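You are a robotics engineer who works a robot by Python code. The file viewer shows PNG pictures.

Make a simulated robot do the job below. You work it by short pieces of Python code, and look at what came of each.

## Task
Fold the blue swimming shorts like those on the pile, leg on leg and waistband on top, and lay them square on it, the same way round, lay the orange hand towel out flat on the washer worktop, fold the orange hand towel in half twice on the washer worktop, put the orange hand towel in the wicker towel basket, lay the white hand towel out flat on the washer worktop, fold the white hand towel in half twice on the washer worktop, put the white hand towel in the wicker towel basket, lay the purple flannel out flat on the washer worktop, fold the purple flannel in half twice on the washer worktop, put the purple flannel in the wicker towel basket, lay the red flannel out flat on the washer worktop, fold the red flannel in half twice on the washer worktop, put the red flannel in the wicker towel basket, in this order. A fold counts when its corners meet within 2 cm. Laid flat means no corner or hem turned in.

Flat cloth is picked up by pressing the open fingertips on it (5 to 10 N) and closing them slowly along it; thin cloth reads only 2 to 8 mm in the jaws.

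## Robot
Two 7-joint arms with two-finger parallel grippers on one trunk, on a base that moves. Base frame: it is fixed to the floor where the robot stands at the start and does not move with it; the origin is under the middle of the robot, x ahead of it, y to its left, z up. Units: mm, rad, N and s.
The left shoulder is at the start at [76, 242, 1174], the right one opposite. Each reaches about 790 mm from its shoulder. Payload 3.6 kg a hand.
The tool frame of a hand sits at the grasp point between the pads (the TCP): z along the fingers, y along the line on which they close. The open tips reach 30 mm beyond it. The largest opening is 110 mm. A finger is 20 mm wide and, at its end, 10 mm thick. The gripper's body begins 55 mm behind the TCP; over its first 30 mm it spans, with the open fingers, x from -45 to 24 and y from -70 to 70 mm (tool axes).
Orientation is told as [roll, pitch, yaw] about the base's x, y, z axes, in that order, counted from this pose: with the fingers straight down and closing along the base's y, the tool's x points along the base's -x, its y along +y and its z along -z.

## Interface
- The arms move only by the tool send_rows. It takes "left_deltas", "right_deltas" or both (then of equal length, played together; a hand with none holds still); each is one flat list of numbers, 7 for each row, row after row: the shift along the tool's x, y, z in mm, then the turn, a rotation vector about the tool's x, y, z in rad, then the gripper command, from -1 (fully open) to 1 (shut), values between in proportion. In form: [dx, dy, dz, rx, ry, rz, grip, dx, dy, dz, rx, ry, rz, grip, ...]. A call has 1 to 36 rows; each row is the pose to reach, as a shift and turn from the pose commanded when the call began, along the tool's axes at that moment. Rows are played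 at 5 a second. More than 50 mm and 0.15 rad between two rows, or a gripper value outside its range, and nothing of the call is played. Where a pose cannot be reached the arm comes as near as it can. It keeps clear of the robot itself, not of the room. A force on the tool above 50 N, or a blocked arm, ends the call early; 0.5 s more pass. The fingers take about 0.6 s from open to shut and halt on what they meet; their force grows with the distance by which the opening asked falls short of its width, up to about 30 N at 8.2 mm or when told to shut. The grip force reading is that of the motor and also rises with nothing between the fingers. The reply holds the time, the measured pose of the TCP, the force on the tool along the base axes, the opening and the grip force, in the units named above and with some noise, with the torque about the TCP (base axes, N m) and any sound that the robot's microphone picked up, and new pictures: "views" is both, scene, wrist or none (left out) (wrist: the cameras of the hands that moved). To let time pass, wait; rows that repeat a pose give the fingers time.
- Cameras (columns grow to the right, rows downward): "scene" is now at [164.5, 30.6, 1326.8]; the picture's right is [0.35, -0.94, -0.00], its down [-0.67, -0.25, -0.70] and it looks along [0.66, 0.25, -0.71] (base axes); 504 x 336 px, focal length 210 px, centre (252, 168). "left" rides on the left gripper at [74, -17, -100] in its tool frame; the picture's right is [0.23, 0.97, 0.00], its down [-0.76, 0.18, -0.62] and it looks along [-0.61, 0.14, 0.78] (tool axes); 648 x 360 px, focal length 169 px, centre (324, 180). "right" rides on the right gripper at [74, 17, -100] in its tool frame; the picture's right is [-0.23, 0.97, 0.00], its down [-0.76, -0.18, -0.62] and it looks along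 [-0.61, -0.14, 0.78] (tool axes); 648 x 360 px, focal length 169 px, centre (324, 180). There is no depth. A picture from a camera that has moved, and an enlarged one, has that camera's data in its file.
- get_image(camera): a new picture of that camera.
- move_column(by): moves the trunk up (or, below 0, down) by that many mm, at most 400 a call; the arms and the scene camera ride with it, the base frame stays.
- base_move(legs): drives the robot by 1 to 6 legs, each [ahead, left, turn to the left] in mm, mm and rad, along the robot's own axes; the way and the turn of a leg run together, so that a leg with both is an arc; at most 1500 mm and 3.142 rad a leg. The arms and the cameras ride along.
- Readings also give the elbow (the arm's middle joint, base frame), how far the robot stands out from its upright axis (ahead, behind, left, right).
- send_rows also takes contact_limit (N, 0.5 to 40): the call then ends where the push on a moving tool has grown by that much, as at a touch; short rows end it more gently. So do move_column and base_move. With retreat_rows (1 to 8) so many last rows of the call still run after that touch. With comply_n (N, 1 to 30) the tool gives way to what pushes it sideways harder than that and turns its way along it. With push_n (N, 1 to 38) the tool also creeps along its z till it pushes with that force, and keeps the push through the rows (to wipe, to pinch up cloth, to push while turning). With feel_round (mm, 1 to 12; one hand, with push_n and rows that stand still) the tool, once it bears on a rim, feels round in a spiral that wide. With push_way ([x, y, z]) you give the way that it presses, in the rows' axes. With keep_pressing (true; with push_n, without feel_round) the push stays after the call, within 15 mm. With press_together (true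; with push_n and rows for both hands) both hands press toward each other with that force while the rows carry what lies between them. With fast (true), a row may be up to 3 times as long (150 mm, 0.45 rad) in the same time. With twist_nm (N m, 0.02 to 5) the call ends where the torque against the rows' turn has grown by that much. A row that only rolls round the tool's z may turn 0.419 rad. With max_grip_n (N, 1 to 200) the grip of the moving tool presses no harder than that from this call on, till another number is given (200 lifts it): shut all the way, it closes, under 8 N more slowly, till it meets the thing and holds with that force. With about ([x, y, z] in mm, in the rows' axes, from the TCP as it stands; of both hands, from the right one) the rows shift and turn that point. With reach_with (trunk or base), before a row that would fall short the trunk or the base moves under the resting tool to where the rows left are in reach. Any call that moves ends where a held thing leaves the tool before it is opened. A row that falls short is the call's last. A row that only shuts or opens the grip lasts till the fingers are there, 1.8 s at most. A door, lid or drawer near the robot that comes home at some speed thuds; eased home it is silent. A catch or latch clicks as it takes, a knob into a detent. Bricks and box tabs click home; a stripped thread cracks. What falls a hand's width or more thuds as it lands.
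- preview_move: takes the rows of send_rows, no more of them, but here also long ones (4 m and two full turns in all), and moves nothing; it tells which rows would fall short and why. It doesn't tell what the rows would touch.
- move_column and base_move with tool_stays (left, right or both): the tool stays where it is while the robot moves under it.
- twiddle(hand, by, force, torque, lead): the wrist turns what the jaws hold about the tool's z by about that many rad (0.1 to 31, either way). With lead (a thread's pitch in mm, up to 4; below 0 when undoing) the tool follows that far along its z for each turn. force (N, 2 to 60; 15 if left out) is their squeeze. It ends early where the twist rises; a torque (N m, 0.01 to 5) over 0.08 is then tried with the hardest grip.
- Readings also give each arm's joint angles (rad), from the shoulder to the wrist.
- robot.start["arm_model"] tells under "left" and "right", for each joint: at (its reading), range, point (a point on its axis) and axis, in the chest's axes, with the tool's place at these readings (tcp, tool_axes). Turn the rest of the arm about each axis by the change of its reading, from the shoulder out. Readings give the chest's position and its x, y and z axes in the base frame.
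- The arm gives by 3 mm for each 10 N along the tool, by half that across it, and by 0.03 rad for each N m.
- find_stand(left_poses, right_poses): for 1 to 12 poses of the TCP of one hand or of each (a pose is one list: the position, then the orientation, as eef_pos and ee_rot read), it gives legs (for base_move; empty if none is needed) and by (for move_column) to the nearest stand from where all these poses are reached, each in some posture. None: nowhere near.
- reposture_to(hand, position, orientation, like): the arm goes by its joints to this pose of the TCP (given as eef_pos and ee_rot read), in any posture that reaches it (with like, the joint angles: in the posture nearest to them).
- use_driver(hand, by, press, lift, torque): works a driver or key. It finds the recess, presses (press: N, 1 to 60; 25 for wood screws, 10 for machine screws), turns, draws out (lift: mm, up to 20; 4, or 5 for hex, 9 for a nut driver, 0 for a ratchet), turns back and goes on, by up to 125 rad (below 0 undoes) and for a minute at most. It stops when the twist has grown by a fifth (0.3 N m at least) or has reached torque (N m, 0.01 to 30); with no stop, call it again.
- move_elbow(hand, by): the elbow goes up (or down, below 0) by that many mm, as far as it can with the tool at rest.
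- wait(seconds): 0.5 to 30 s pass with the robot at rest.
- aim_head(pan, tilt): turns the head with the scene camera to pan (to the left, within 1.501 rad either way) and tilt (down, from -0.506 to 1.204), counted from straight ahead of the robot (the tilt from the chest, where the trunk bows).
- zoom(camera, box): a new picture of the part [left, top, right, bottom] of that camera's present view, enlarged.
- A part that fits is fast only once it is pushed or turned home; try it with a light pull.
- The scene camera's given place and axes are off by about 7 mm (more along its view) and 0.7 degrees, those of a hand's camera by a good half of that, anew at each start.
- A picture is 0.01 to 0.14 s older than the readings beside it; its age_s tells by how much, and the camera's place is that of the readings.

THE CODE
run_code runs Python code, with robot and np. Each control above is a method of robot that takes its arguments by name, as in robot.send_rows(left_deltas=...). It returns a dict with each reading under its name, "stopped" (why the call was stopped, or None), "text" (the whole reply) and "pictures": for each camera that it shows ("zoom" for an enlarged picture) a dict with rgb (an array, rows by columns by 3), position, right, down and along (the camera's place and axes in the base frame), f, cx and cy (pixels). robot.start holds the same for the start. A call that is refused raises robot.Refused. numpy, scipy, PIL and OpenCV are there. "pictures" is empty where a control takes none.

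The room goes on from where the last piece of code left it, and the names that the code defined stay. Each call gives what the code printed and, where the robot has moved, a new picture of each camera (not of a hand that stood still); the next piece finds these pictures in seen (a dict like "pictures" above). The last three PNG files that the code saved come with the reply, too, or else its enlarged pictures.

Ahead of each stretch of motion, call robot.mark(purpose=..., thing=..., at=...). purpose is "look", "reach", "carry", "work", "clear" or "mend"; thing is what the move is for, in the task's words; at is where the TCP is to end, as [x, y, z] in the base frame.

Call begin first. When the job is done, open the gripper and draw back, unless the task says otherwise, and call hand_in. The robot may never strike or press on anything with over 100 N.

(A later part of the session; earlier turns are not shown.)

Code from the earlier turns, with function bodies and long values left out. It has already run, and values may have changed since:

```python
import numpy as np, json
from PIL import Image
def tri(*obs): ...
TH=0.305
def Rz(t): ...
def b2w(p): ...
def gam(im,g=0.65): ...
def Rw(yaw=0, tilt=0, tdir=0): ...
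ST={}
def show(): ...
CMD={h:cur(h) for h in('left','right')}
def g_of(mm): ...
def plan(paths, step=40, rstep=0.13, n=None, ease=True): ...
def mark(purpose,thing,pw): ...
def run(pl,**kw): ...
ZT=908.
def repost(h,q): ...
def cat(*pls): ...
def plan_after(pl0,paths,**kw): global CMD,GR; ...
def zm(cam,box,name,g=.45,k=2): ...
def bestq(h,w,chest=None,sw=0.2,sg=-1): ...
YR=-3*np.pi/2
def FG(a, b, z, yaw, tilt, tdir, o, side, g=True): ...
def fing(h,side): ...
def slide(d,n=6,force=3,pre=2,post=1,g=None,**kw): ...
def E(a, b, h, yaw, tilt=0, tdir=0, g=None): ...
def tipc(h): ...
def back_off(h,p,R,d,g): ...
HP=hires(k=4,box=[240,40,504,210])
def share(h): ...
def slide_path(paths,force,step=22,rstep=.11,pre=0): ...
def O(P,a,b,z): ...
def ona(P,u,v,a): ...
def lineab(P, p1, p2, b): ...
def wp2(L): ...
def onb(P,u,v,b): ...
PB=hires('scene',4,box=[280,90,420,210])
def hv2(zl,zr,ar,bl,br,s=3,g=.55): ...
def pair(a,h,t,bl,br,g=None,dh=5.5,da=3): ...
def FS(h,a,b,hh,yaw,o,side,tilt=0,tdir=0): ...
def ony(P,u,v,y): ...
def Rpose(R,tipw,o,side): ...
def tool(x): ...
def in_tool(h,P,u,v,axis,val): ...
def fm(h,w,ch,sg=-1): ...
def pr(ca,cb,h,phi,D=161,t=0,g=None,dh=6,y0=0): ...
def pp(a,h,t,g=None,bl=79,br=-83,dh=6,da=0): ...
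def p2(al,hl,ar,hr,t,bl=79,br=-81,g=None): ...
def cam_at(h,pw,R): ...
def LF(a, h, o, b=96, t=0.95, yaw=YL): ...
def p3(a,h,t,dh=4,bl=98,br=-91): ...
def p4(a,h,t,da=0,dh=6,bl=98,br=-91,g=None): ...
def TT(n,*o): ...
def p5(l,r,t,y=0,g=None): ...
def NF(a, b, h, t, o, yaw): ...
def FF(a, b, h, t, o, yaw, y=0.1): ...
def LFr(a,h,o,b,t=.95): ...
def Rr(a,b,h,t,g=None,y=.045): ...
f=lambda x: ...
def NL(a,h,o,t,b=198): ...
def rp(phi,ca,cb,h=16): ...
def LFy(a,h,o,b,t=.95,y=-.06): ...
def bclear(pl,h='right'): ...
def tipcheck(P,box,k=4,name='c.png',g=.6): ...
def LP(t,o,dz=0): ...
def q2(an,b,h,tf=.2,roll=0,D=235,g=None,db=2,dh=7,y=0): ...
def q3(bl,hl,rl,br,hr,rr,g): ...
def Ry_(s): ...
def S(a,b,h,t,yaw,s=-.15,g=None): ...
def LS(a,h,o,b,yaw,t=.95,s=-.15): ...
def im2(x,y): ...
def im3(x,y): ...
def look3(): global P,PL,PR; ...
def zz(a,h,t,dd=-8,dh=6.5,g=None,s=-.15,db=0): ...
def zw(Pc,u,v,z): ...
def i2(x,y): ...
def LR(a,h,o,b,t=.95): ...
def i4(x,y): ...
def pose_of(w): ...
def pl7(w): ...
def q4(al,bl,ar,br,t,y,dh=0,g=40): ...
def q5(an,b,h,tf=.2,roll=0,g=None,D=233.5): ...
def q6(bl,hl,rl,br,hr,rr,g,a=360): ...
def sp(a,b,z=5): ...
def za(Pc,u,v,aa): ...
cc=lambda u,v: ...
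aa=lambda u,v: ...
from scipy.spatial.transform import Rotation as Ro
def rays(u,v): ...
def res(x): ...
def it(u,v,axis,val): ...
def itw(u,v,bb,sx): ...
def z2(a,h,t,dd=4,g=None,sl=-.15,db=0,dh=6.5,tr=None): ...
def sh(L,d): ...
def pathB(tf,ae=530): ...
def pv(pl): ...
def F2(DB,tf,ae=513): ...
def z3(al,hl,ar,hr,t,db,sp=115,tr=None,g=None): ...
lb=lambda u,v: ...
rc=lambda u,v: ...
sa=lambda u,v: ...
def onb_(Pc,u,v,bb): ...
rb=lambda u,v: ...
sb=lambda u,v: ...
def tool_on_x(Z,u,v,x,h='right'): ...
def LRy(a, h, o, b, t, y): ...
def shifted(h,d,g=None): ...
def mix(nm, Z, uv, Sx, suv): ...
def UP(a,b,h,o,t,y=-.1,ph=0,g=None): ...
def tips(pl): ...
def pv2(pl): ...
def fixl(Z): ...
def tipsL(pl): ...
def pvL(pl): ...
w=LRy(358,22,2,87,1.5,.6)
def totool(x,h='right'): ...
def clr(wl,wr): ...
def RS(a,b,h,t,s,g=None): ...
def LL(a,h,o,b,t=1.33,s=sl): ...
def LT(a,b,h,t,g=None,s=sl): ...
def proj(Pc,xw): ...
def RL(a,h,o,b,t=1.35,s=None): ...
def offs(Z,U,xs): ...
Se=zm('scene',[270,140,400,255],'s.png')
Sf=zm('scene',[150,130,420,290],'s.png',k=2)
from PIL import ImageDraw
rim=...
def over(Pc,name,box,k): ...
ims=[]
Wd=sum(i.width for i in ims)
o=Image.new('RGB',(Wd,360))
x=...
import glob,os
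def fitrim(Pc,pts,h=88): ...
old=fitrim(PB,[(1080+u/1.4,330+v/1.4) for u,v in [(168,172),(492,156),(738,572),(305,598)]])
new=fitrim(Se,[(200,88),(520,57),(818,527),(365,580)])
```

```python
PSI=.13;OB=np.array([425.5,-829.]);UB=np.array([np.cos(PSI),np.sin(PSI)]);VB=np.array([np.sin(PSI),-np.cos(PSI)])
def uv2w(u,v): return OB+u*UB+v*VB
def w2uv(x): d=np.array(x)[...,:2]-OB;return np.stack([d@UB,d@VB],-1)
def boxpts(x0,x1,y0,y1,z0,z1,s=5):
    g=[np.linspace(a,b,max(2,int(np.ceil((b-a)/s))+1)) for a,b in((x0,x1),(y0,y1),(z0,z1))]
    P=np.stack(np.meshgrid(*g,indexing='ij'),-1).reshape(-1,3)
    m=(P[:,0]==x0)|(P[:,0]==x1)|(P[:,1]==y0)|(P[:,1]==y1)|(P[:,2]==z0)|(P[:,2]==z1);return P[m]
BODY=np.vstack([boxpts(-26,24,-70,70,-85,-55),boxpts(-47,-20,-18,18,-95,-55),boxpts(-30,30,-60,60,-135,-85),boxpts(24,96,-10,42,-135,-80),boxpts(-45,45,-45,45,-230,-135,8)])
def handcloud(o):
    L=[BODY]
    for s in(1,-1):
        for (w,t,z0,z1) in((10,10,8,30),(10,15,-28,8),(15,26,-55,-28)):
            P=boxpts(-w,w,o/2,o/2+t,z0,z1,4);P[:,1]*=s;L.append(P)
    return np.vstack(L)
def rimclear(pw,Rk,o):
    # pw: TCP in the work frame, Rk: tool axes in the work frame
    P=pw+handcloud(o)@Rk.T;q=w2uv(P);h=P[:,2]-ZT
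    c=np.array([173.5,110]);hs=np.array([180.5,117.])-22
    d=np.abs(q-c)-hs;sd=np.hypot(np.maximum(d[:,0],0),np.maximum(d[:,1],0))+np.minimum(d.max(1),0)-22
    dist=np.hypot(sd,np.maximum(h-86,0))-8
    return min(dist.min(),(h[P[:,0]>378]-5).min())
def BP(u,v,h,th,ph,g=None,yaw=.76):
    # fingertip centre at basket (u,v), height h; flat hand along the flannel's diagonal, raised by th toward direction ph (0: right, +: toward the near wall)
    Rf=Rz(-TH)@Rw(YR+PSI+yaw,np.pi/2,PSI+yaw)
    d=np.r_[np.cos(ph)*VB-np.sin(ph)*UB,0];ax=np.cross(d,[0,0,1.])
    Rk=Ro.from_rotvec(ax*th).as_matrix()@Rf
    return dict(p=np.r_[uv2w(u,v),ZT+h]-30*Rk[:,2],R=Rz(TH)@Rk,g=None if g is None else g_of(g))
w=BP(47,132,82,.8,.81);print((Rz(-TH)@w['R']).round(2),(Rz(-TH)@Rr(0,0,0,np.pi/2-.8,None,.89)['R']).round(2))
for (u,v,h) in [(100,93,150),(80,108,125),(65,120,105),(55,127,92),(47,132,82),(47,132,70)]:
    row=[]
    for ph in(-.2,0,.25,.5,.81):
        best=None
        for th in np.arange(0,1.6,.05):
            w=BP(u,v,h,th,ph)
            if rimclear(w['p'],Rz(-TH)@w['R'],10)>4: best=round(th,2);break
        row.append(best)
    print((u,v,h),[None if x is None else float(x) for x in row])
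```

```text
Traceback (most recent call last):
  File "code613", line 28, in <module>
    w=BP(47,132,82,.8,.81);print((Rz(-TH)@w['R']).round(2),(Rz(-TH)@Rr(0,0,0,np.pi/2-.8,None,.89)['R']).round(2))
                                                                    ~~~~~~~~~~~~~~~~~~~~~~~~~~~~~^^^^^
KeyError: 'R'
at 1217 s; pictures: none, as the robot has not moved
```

```python
w=BP(47,132,82,.8,.81);print((Rz(-TH)@w['R']).round(2),(Rz(-TH)@Rw(YR+.89,np.pi/2-.8,.89)).round(2))
for (u,v,h) in [(100,93,150),(80,108,125),(65,120,105),(55,127,92),(47,132,82),(47,132,70)]:
    row=[]
    for ph in(-.2,0,.25,.5,.81):
        best=None
        for th in np.arange(0,1.6,.05):
            w=BP(u,v,h,th,ph)
            if rimclear(w['p'],Rz(-TH)@w['R'],10)>4: best=round(th,2);break
        row.append(best)
    print((u,v,h),[None if x is None else float(x) for x in row])
```

```text
[[ 0.78 -0.45  0.44]
 [-0.63 -0.56  0.54]
 [ 0.   -0.7  -0.72]] [[ 0.78 -0.45  0.44]
 [-0.63 -0.56  0.54]
 [ 0.   -0.7  -0.72]]
(100, 93, 150) [0.3, 0.25, 0.2, 0.2, 0.2]
(80, 108, 125) [0.8, 0.7, 0.6, 0.5, 0.45]
(65, 120, 105) [1.2, 0.95, 0.75, 0.65, 0.65]
(55, 127, 92) [1.3, 1.0, 0.85, 0.75, 0.75]
(47, 132, 82) [1.5, 1.25, 1.0, 0.85, 0.75]
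(47, 132, 70) [None, 1.55, 1.25, 1.05, 0.95]
at 1217 s; pictures: none, as the robot has not moved
```

```python
f=lambda u,v,h: zw(PB,1080+u/1.4,330+v/1.4,h)
print('floor right',f(608,565,6),f(466,262,6),'rim right inner',f(715,545,86),f(500,190,86))
print('floor far',f(220,256,6),f(430,246,6),'rim far inner',f(220,176,86),f(440,170,86))
print('outer bottom near',f(310,657,0),f(620,645,0),'rim near inner',f(340,587,86),f(680,570,86),'outer',f(340,612,80))
```

```text
floor right [  476.6 -1033.4     6. ] [  758.3 -1029.5     6. ] rim right inner [  435.6 -1038.7    86. ] [  743.5 -1018.9    86. ]
floor far [ 765.5 -840.8    6. ] [  777.1 -1007.      6. ] rim far inner [ 759.6 -822.6   86. ] [ 766.4 -982.8   86. ]
outer bottom near [ 415.  -835.7    0. ] [  423.  -1023.2     0. ] rim near inner [ 408.5 -826.7   86. ] [  419.1 -1012.7    86. ] outer [ 396.6 -825.7   80. ]
at 1217 s; pictures: none, as the robot has not moved
```

```python
def rimpl(pl):
    return [round(float(rimclear(b2w(p),Rz(-TH)@R,max(10,(1-g)*55)))) for p,R,g in pl['right']]
PATH=[BP(126,62,228,.72,.65,None,.56),BP(122,64,196,.7,.6,None,.57),BP(101,85,165,.65,.45,None,.63),BP(79,105,132,.68,.3,None,.7),BP(61,121,106,.82,.27,None,.75),BP(49,131,90,.98,.27,None,.76)]
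pl=plan({'right':PATH},step=16,rstep=.08);print(pv2(pl),rimpl(pl))
print(w2uv(tipc('right')))
pl=plan({'right':[BP(80,62,250,.74,.7,None,.58),PATH[0]]},step=20,rstep=.08)
if pv2(pl):
    mark('carry','red flannel',PATH[-1]['p']);run(pl)
show()
Se=zm('scene',[270,140,400,255],'s.png')
Zi=zm('right',[220,0,560,220],'r.png',g=.4,k=2)
```

```text
21 rows: every row is in reach | clearances {}
True [158, 161, 162, 159, 153, 146, 139, 131, 116, 97, 83, 69, 55, 42, 30, 20, 16, 15, 17, 14, 14]
[11.73779484 49.84219269]
8 rows: every row is in reach | clearances {}
t 1219.4 stopped None base [ 4.11960e+01 -6.58041e+02  1.00000e-03] chest [  48. -658. 1425.] pitch 0.018 travel [-539.0, 224.0]
left [ 360.3 -452.1 1100.9] z [ 0.37  0.   -0.93] y [0.93 0.   0.37] F [ 0.3 -0.3  0.1] open 57.1 gf 0.0 elb [ 194. -180. 1263.] q [0.627, 0.939, -1.157, 2.414, 1.175, -1.927, 0.351]
right [ 538.5 -887.5 1154.1] z [ 0.65  0.44 -0.62] y [-0.33 -0.57 -0.75] F [ 0.6 -0.1  0.2] open 9.5 gf 29.2 elb [  239. -1160.  1404.] q [1.536, 1.072, -2.025, 1.95, 0.613, -0.422, -0.73]
at 1220 s; pictures: scene, right, s.png, r.png
```

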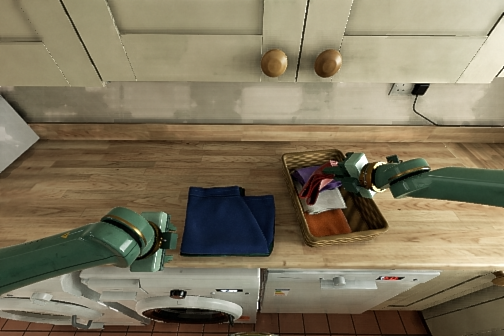

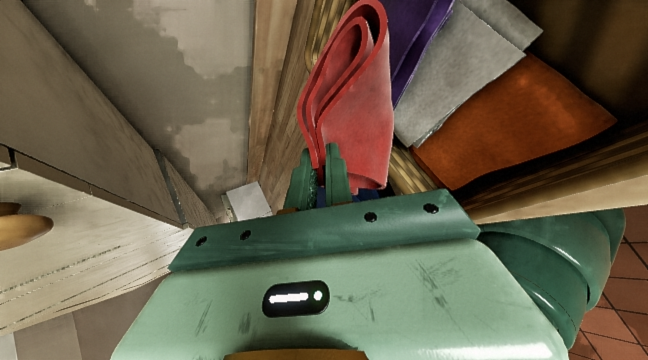

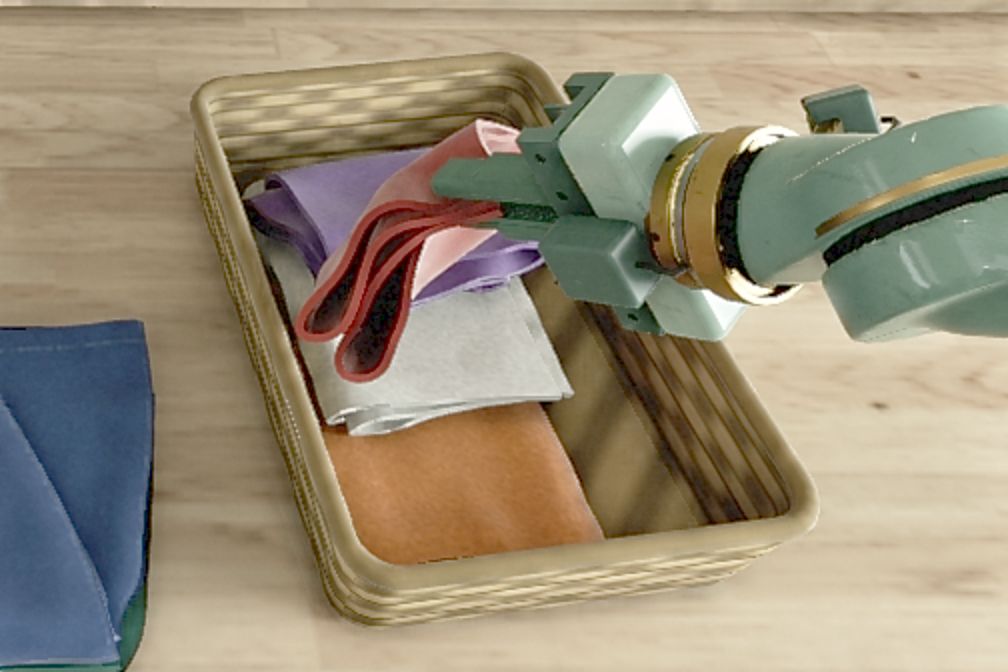

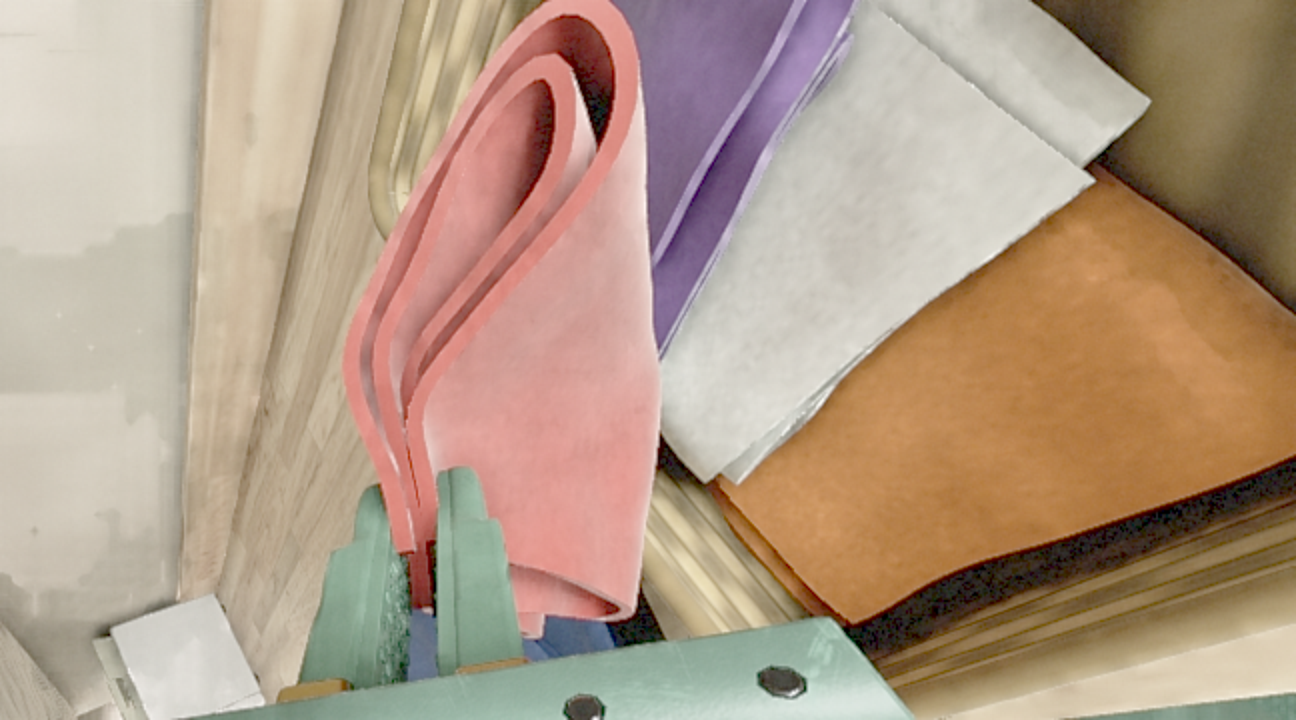

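```python
def TU(n,*o):
    x,res=tri(*o);x=b2w(x)-[0,0,ZT];print(n,w2uv(x).round(),round(x[2]),res);return x
TU('nearL low',(Zi,630,615),(Se,358,379))
TU('nearL up',(Zi,540,636),(Se,312,340))
TU('farR',(Zi,530,20),(Se,482,122))
for hh in (80,90,100,110): print('farL ray',hh,w2uv(zw(Zi,660,375,hh)).round(),proj(Se,zw(Zi,660,375,hh)-[0,0,4]))
for hh in (130,150,170): print('farR ray',hh,w2uv(zw(Zi,620,20,hh)).round(),proj(Se,zw(Zi,620,20,hh)-[0,0,4]))
for n,uv,h in [('purple low edge',(662,355),62),('purple low edge2',(770,150),62),('purple top edge',(655,260),80),('purple top edge2',(795,5),80),('white NL',(712,480),56),('white NR top',(1093,180),54),('white NR low',(1150,101),42),('orange NL',(850,623),32),('orange near',(1100,522),32),('orange R',(1296,315),28)]: print(n,w2uv(zw(Zi,*uv,h)).round())
print(w2uv(tipc('right')),tipc('right'))
```

```text
nearL low [79. 13.] 139 [1.3 1.3]
nearL up [ 91. -12.] 162 [0.3 0.3]
farR [226. 132.] 162 [4.9 4.9]
farL ray 80 [156.  55.] (np.float64(365.0), np.float64(326.8))
farL ray 90 [152.  60.] (np.float64(378.9), np.float64(320.7))
farL ray 100 [149.  65.] (np.float64(393.1), np.float64(314.3))
farL ray 110 [145.  70.] (np.float64(407.6), np.float64(307.9))
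farR ray 130 [217. 139.] (np.float64(482.0), np.float64(182.0))
farR ray 150 [201. 143.] (np.float64(508.2), np.float64(177.7))
farR ray 170 [185. 147.] (np.float64(536.4), np.float64(173.3))
purple low edge [168.  52.]
purple low edge2 [186. 126.]
purple top edge [189.  83.]
purple top edge2 [199. 157.]
white NL [111.  28.]
white NR top [106. 163.]
white NR low [114. 178.]
orange NL [22. 20.]
orange near [ 19. 107.]
orange R [ 47. 164.]
[125.50952426  62.09427768] [ 558.  -874.3  227.5]
at 1220 s; pictures: none, as the robot has not moved
```

```python
PATH=[BP(113,56,213,.71,.63,None,.56),BP(107,54,196,.7,.6,None,.57),BP(89,77,166,.65,.45,None,.62)]
pl=plan({'right':PATH},step=12,rstep=.06);print(rimpl(pl))
if pv2(pl): run(pl)
print(b2w(ST['right_ft_force']).round(1))
Se=zm('scene',[270,140,400,255],'s.png')
Zi=zm('right',[220,0,560,220],'r.png',g=.4,k=2)
```

```text
[125, 116, 105, 93, 82, 72, 63, 57, 54]
9 rows: every row is in reach | clearances {}
[ 0.8 -0.5 -0.2]
at 1223 s; pictures: scene, right, s.png, r.png
```

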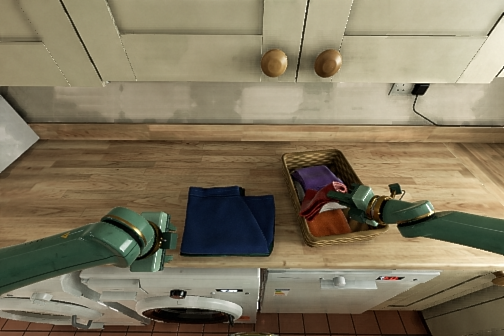

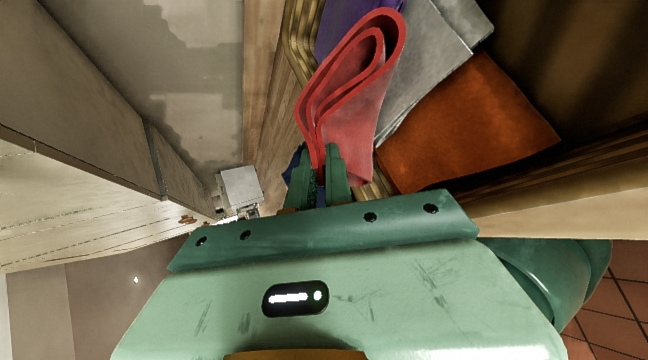

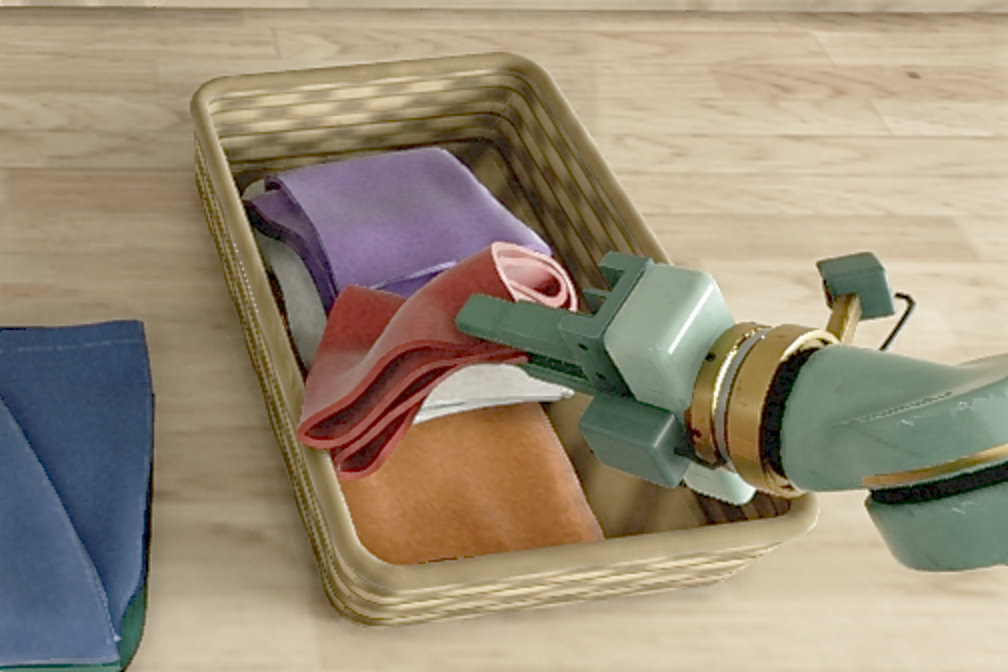

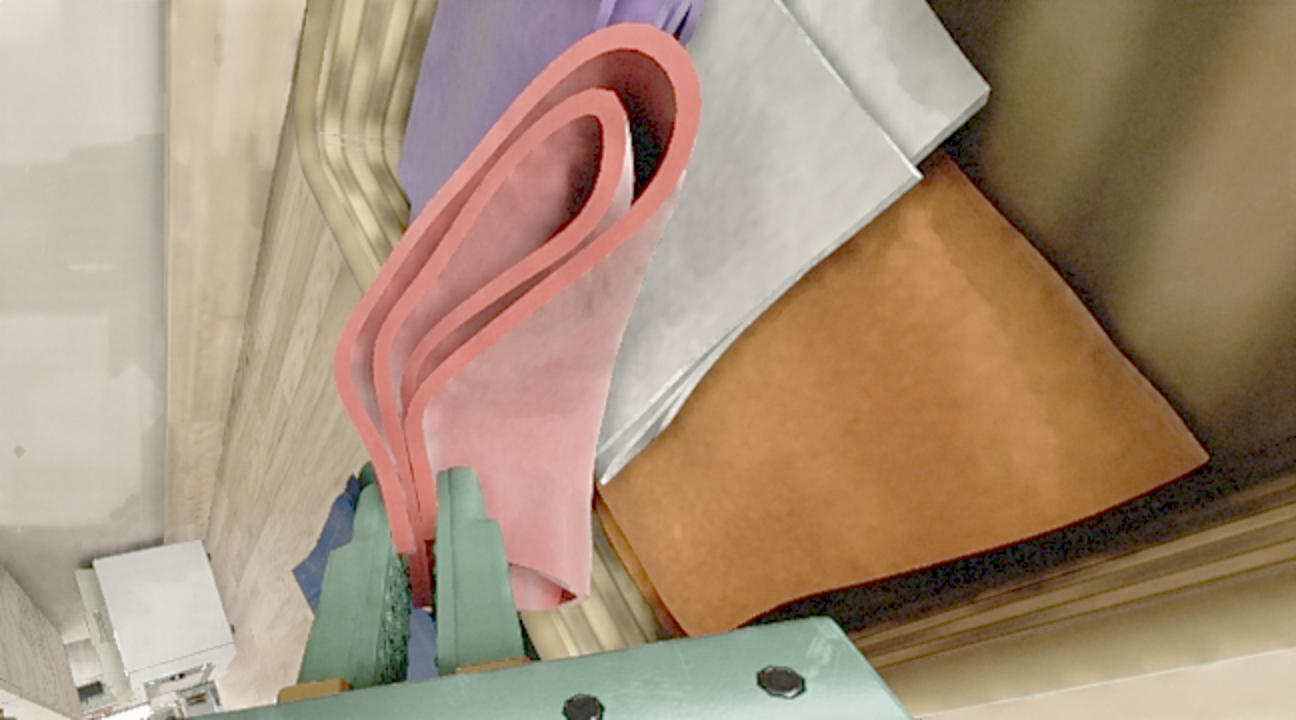

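```python
TU('nearL low',(Zi,585,598),(Se,350,476))
TU('farR',(Zi,650,25),(Se,555,262))
for hh in (60,70,80,90): print('farL',hh,w2uv(zw(Se,346,287,hh-4)).round(),w2uv(zw(Se,405,297,hh-4)).round())
for hh in (90,105,120): print('nearL up',hh,w2uv(zw(Se,303,440,hh-4)).round())
Sz=zm('scene',[295,170,350,225],'s.png',g=.4)
Zl=zm('left',[340,180,420,240],'l.png',g=.4,k=2)
```

```text
nearL low [62. 15.] 74 [0.1 0.1]
farR [154. 159.] 119 [2.7 2.7]
farL 60 [201.  62.] [189.  96.]
farL 70 [194.  57.] [182.  91.]
farL 80 [186.  53.] [174.  86.]
farL 90 [179.  49.] [167.  81.]
nearL up 90 [80. -8.]
nearL up 105 [ 71. -13.]
nearL up 120 [ 62. -18.]
at 1223 s; pictures: s.png, l.png
```

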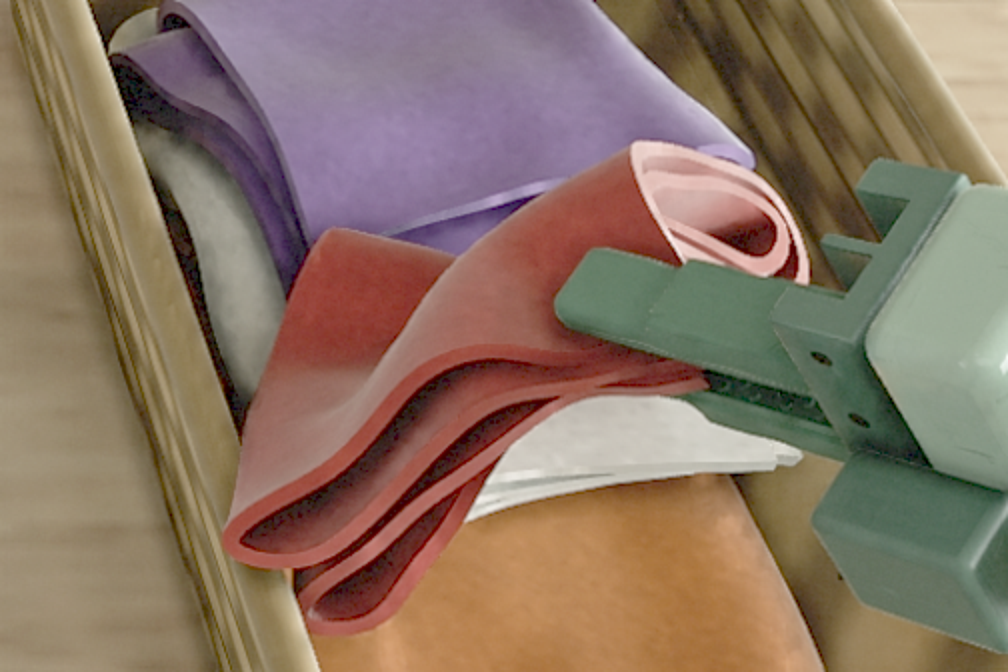

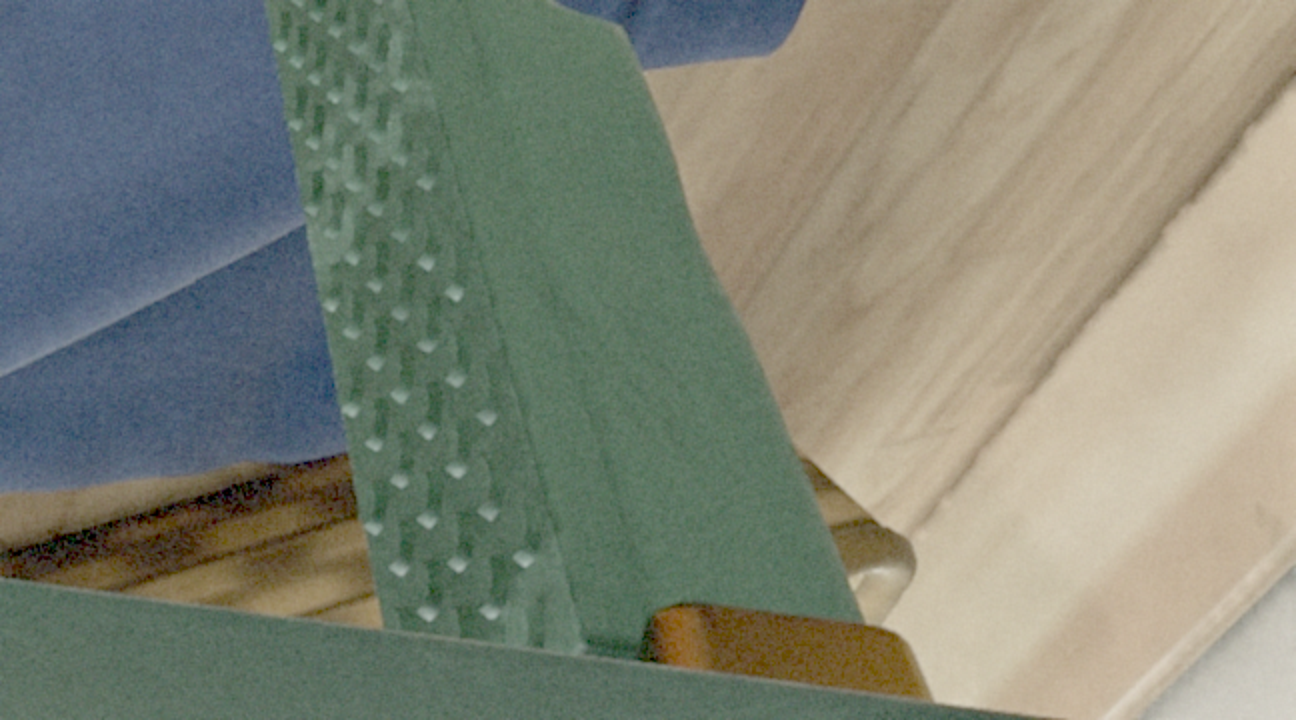

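```python
for (u,v,h) in [(72,102,135),(60,118,110),(54,126,96),(51,129,86),(51,129,78)]:
    row=[]
    for ph in(0,.15,.3,.45,.7):
        best=None
        for th in np.arange(0,1.6,.05):
            w=BP(u,v,h,th,ph,None,.6)
            if rimclear(w['p'],Rz(-TH)@w['R'],10)>6: best=round(th,2);break
        row.append(best)
    print((u,v,h),[None if x is None else float(x) for x in row])
PATH=[BP(79,91,148,.63,.36,None,.62),BP(69,106,128,.68,.3,None,.62)]
pl=plan({'right':PATH},step=11,rstep=.06);print(rimpl(pl))
if pv2(pl): run(pl)
print(b2w(ST['right_ft_force']).round(1))
Se=zm('scene',[270,140,400,255],'s.png')
Zi=zm('right',[220,0,560,220],'r.png',g=.4,k=2)
```

```text
(72, 102, 135) [0.75, 0.6, 0.5, 0.45, 0.4]
(60, 118, 110) [0.9, 0.75, 0.7, 0.65, 0.6]
(54, 126, 96) [1.1, 0.95, 0.8, 0.75, 0.65]
(51, 129, 86) [1.4, 1.2, 1.05, 0.9, 0.8]
(51, 129, 78) [None, 1.4, 1.2, 1.1, 0.95]
[49, 41, 33, 27, 23, 20, 19]
7 rows: every row is in reach | clearances {}
[ 0.4 -0.2 -0.1]
at 1225 s; pictures: scene, right, s.png, r.png
```

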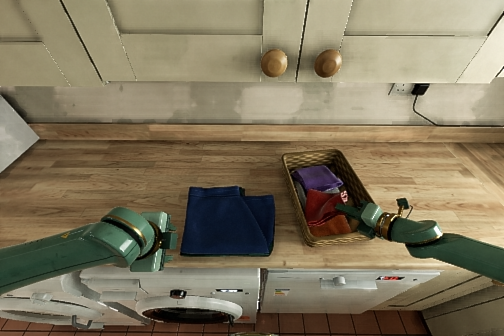

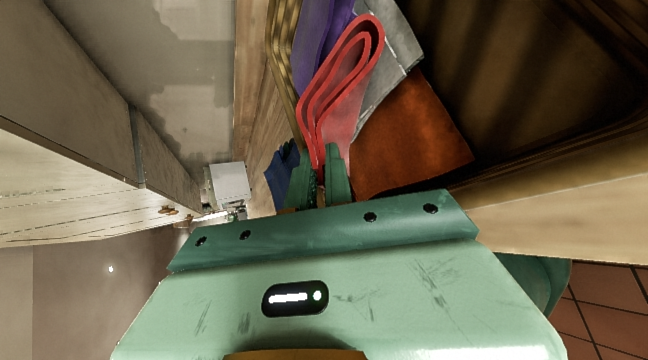

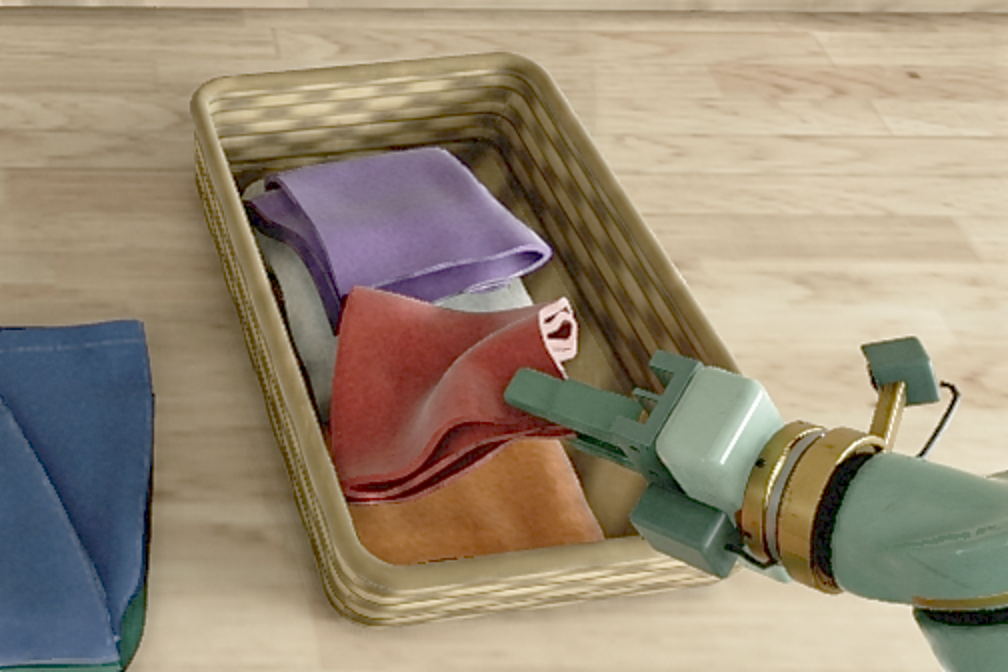

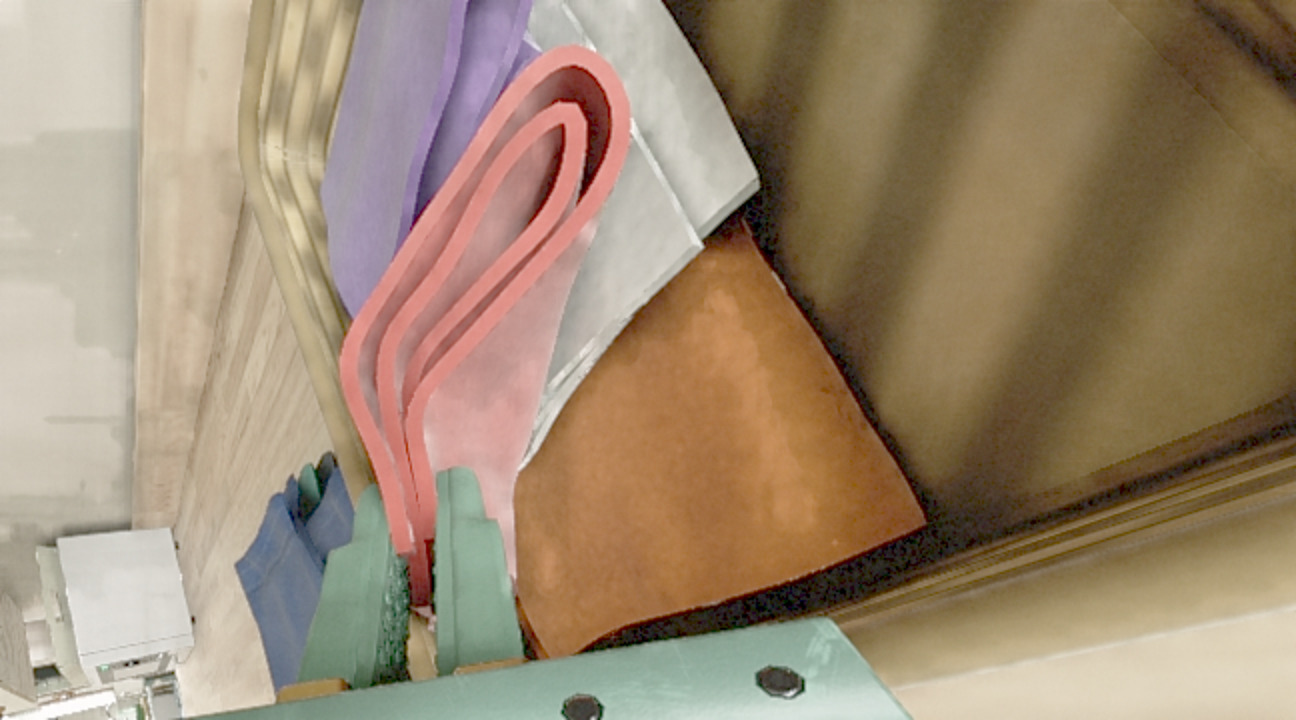

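```python
TU('farR',(Zi,590,50),(Se,572,322))
print('farL',w2uv(zw(Se,353,288,82)).round(),'nearL',w2uv(zw(Se,345,495,45)).round(),w2uv(zw(Se,345,495,60)).round())
PATH=[BP(58,117,108,.76,.25,None,.58),BP(49,124,93,.95,.25,None,.56)]
pl=plan({'right':PATH},step=9,rstep=.06);print(rimpl(pl))
w=PATH[-1];Rk=Rz(-TH)@w['R']
for n,x in dict(T=(-12.6,-1,-1.8),IU=(-10.3,-3.5,-.2),OU=(5.5,-5.2,4.3),B=(5.6,1.2,6.6)).items():
    q=w['p']+Rk@np.array(x);print(n,w2uv(q).round(),round(q[2]-ZT))
if pv2(pl): run(pl)
print(b2w(ST['right_ft_force']).round(1))
Se=zm('scene',[280,160,400,255],'s.png')
Zi=zm('right',[220,0,560,220],'r.png',g=.4,k=2)
```

```text
farR [142. 176.] 88 [5.9 5.9]
farL [181.  54.] nearL [66. 20.] [58. 14.]
[17, 14, 12, 13, 10, 8, 7, 7]
T [ 17. 124.] 105
IU [ 20. 123.] 107
OU [ 34. 129.] 114
B [ 34. 134.] 109
8 rows: every row is in reach | clearances {}
[ 0.9 -0.1  0.2]
at 1227 s; pictures: scene, right, s.png, r.png
```

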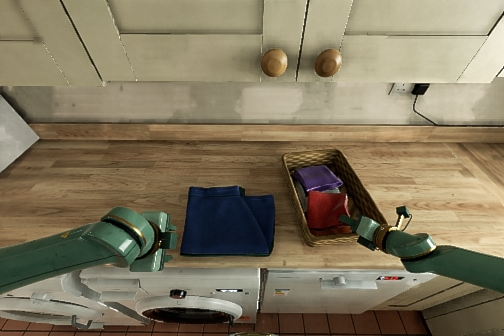

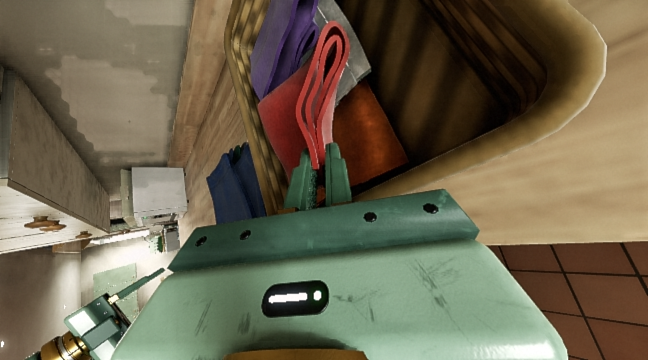

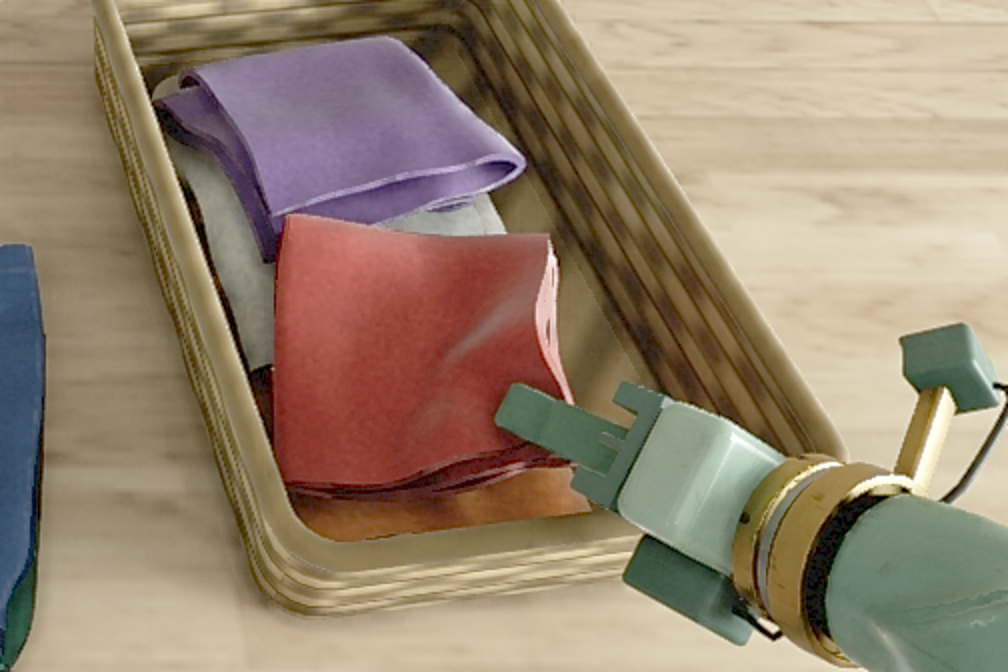

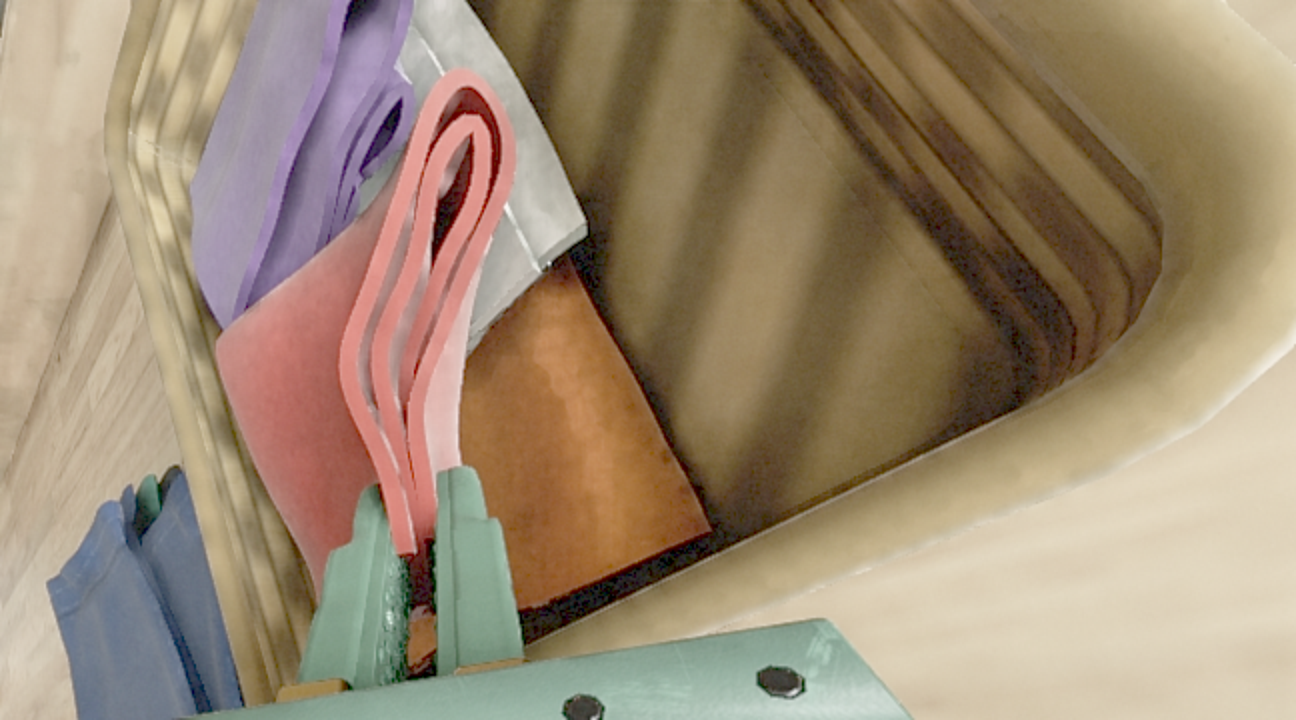

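```python
p0,R0_=CMD['right'];pw=b2w(p0);Rk=Rz(-TH)@R0_
def rel(dy,dz,o,dw=(0,0,0)): return dict(p=pw+Rk@np.array([0,dy,dz])+np.array(dw),R=R0_,g=g_of(o))
wp=[rel(-4,0,18),rel(-11,-1,32),rel(-12,-18,34,(0,-2,2)),rel(-12,-45,34,(0,-4,8))]
pl=plan({'right':wp},step=7,rstep=.06);print(rimpl(pl),[round((1-g)*55) for p,R,g in pl['right']])
if pv2(pl):
    mark('clear','red flannel',wp[-1]['p']);run(pl)
print(b2w(ST['right_ft_force']).round(1),w2uv(tipc('right')),tipc('right'))
Se=zm('scene',[280,160,400,255],'s.png')
Zi=zm('right',[240,0,520,220],'r.png',g=.4,k=2)
```

```text
[7, 8, 12, 13, 13, 14, 16, 19, 20, 21, 22] [17, 30, 33, 33, 34, 34, 34, 34, 34, 34, 34]
11 rows: every row is in reach | clearances {}
[ 0.8 -0.2  0.2] [ 16.18932814 129.18879849] [ 458.3 -955.   135.8]
at 1229 s; pictures: scene, right, s.png, r.png
```

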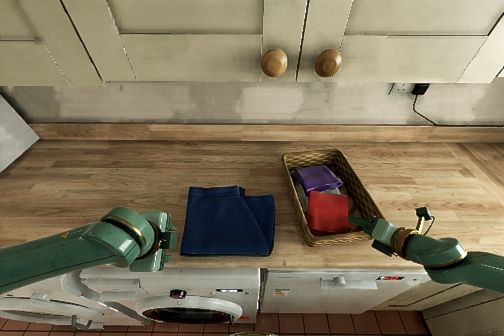

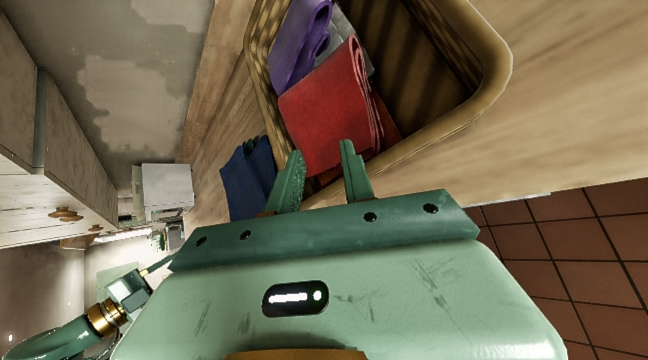

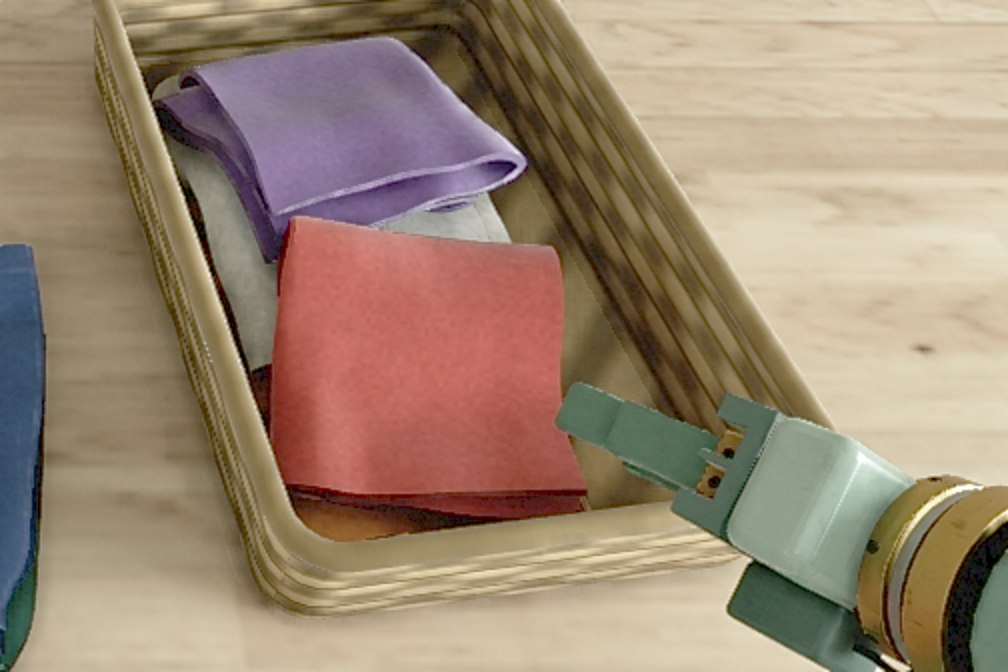

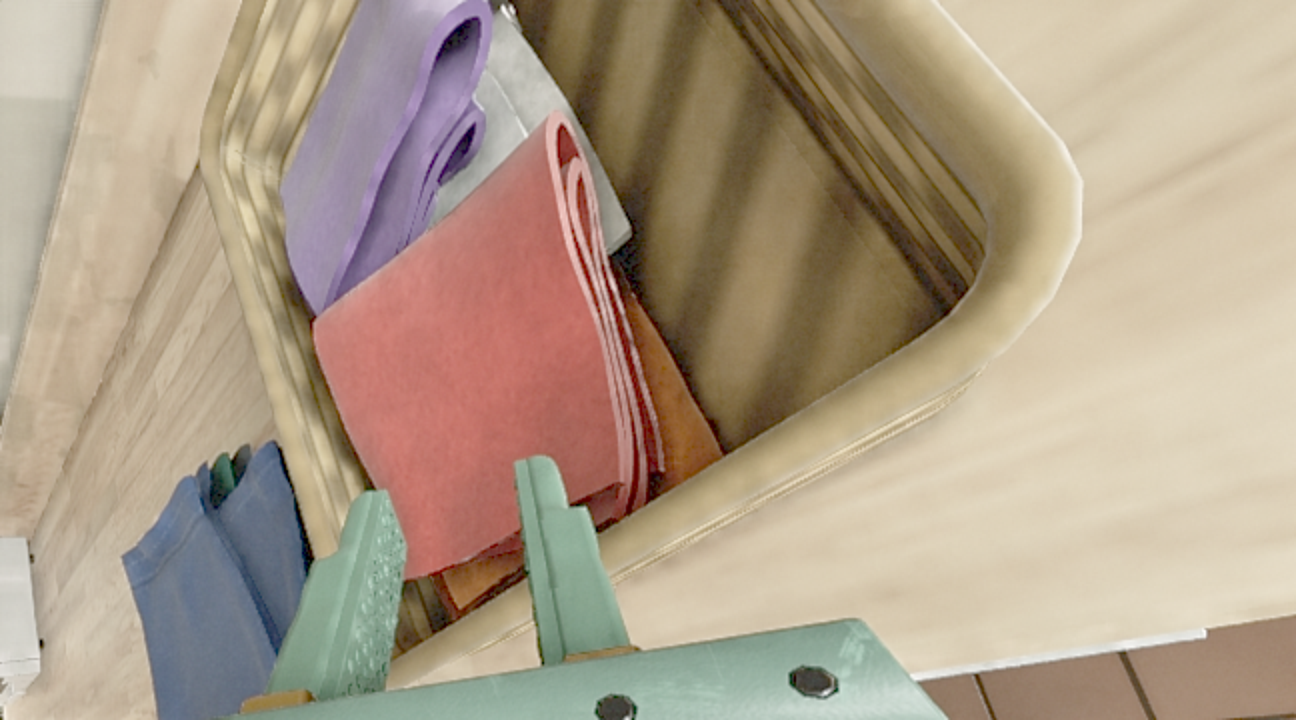

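```python
Ra=zm('right',[360,125,410,170],'r0.png',g=.35,k=2)
Sa_=zm('scene',[338,222,362,242],'s2.png',g=.4)
def RB(u,v,h,t,y,g=None):
    x=uv2w(u,v);return Rr(x[0],x[1],h,t,g,y)
wp=[BP(40,125,160,.95,.55,44,.45),RB(85,118,175,.42,.3,60)]
pl=plan({'right':wp},step=22,rstep=.1);print(rimpl(pl))
p,R,g=pl['right'][-1];cam=b2w(p+R@np.array([74,17,-100.]));print('cam',w2uv(cam).round(),round(cam[2]-ZT))
if pv2(pl):
    mark('look','red flannel',wp[-1]['p']);run(pl)
Zi=zm('right',[300,0,560,200],'r.png',g=.4,k=2)
```

```text
[30, 42, 50, 56, 61, 66, 70, 74, 78, 80, 82, 83]
cam [ 30. 203.] 287
12 rows: every row is in reach | clearances {}
at 1233 s; pictures: scene, right, r0.png, s2.png, r.png
```

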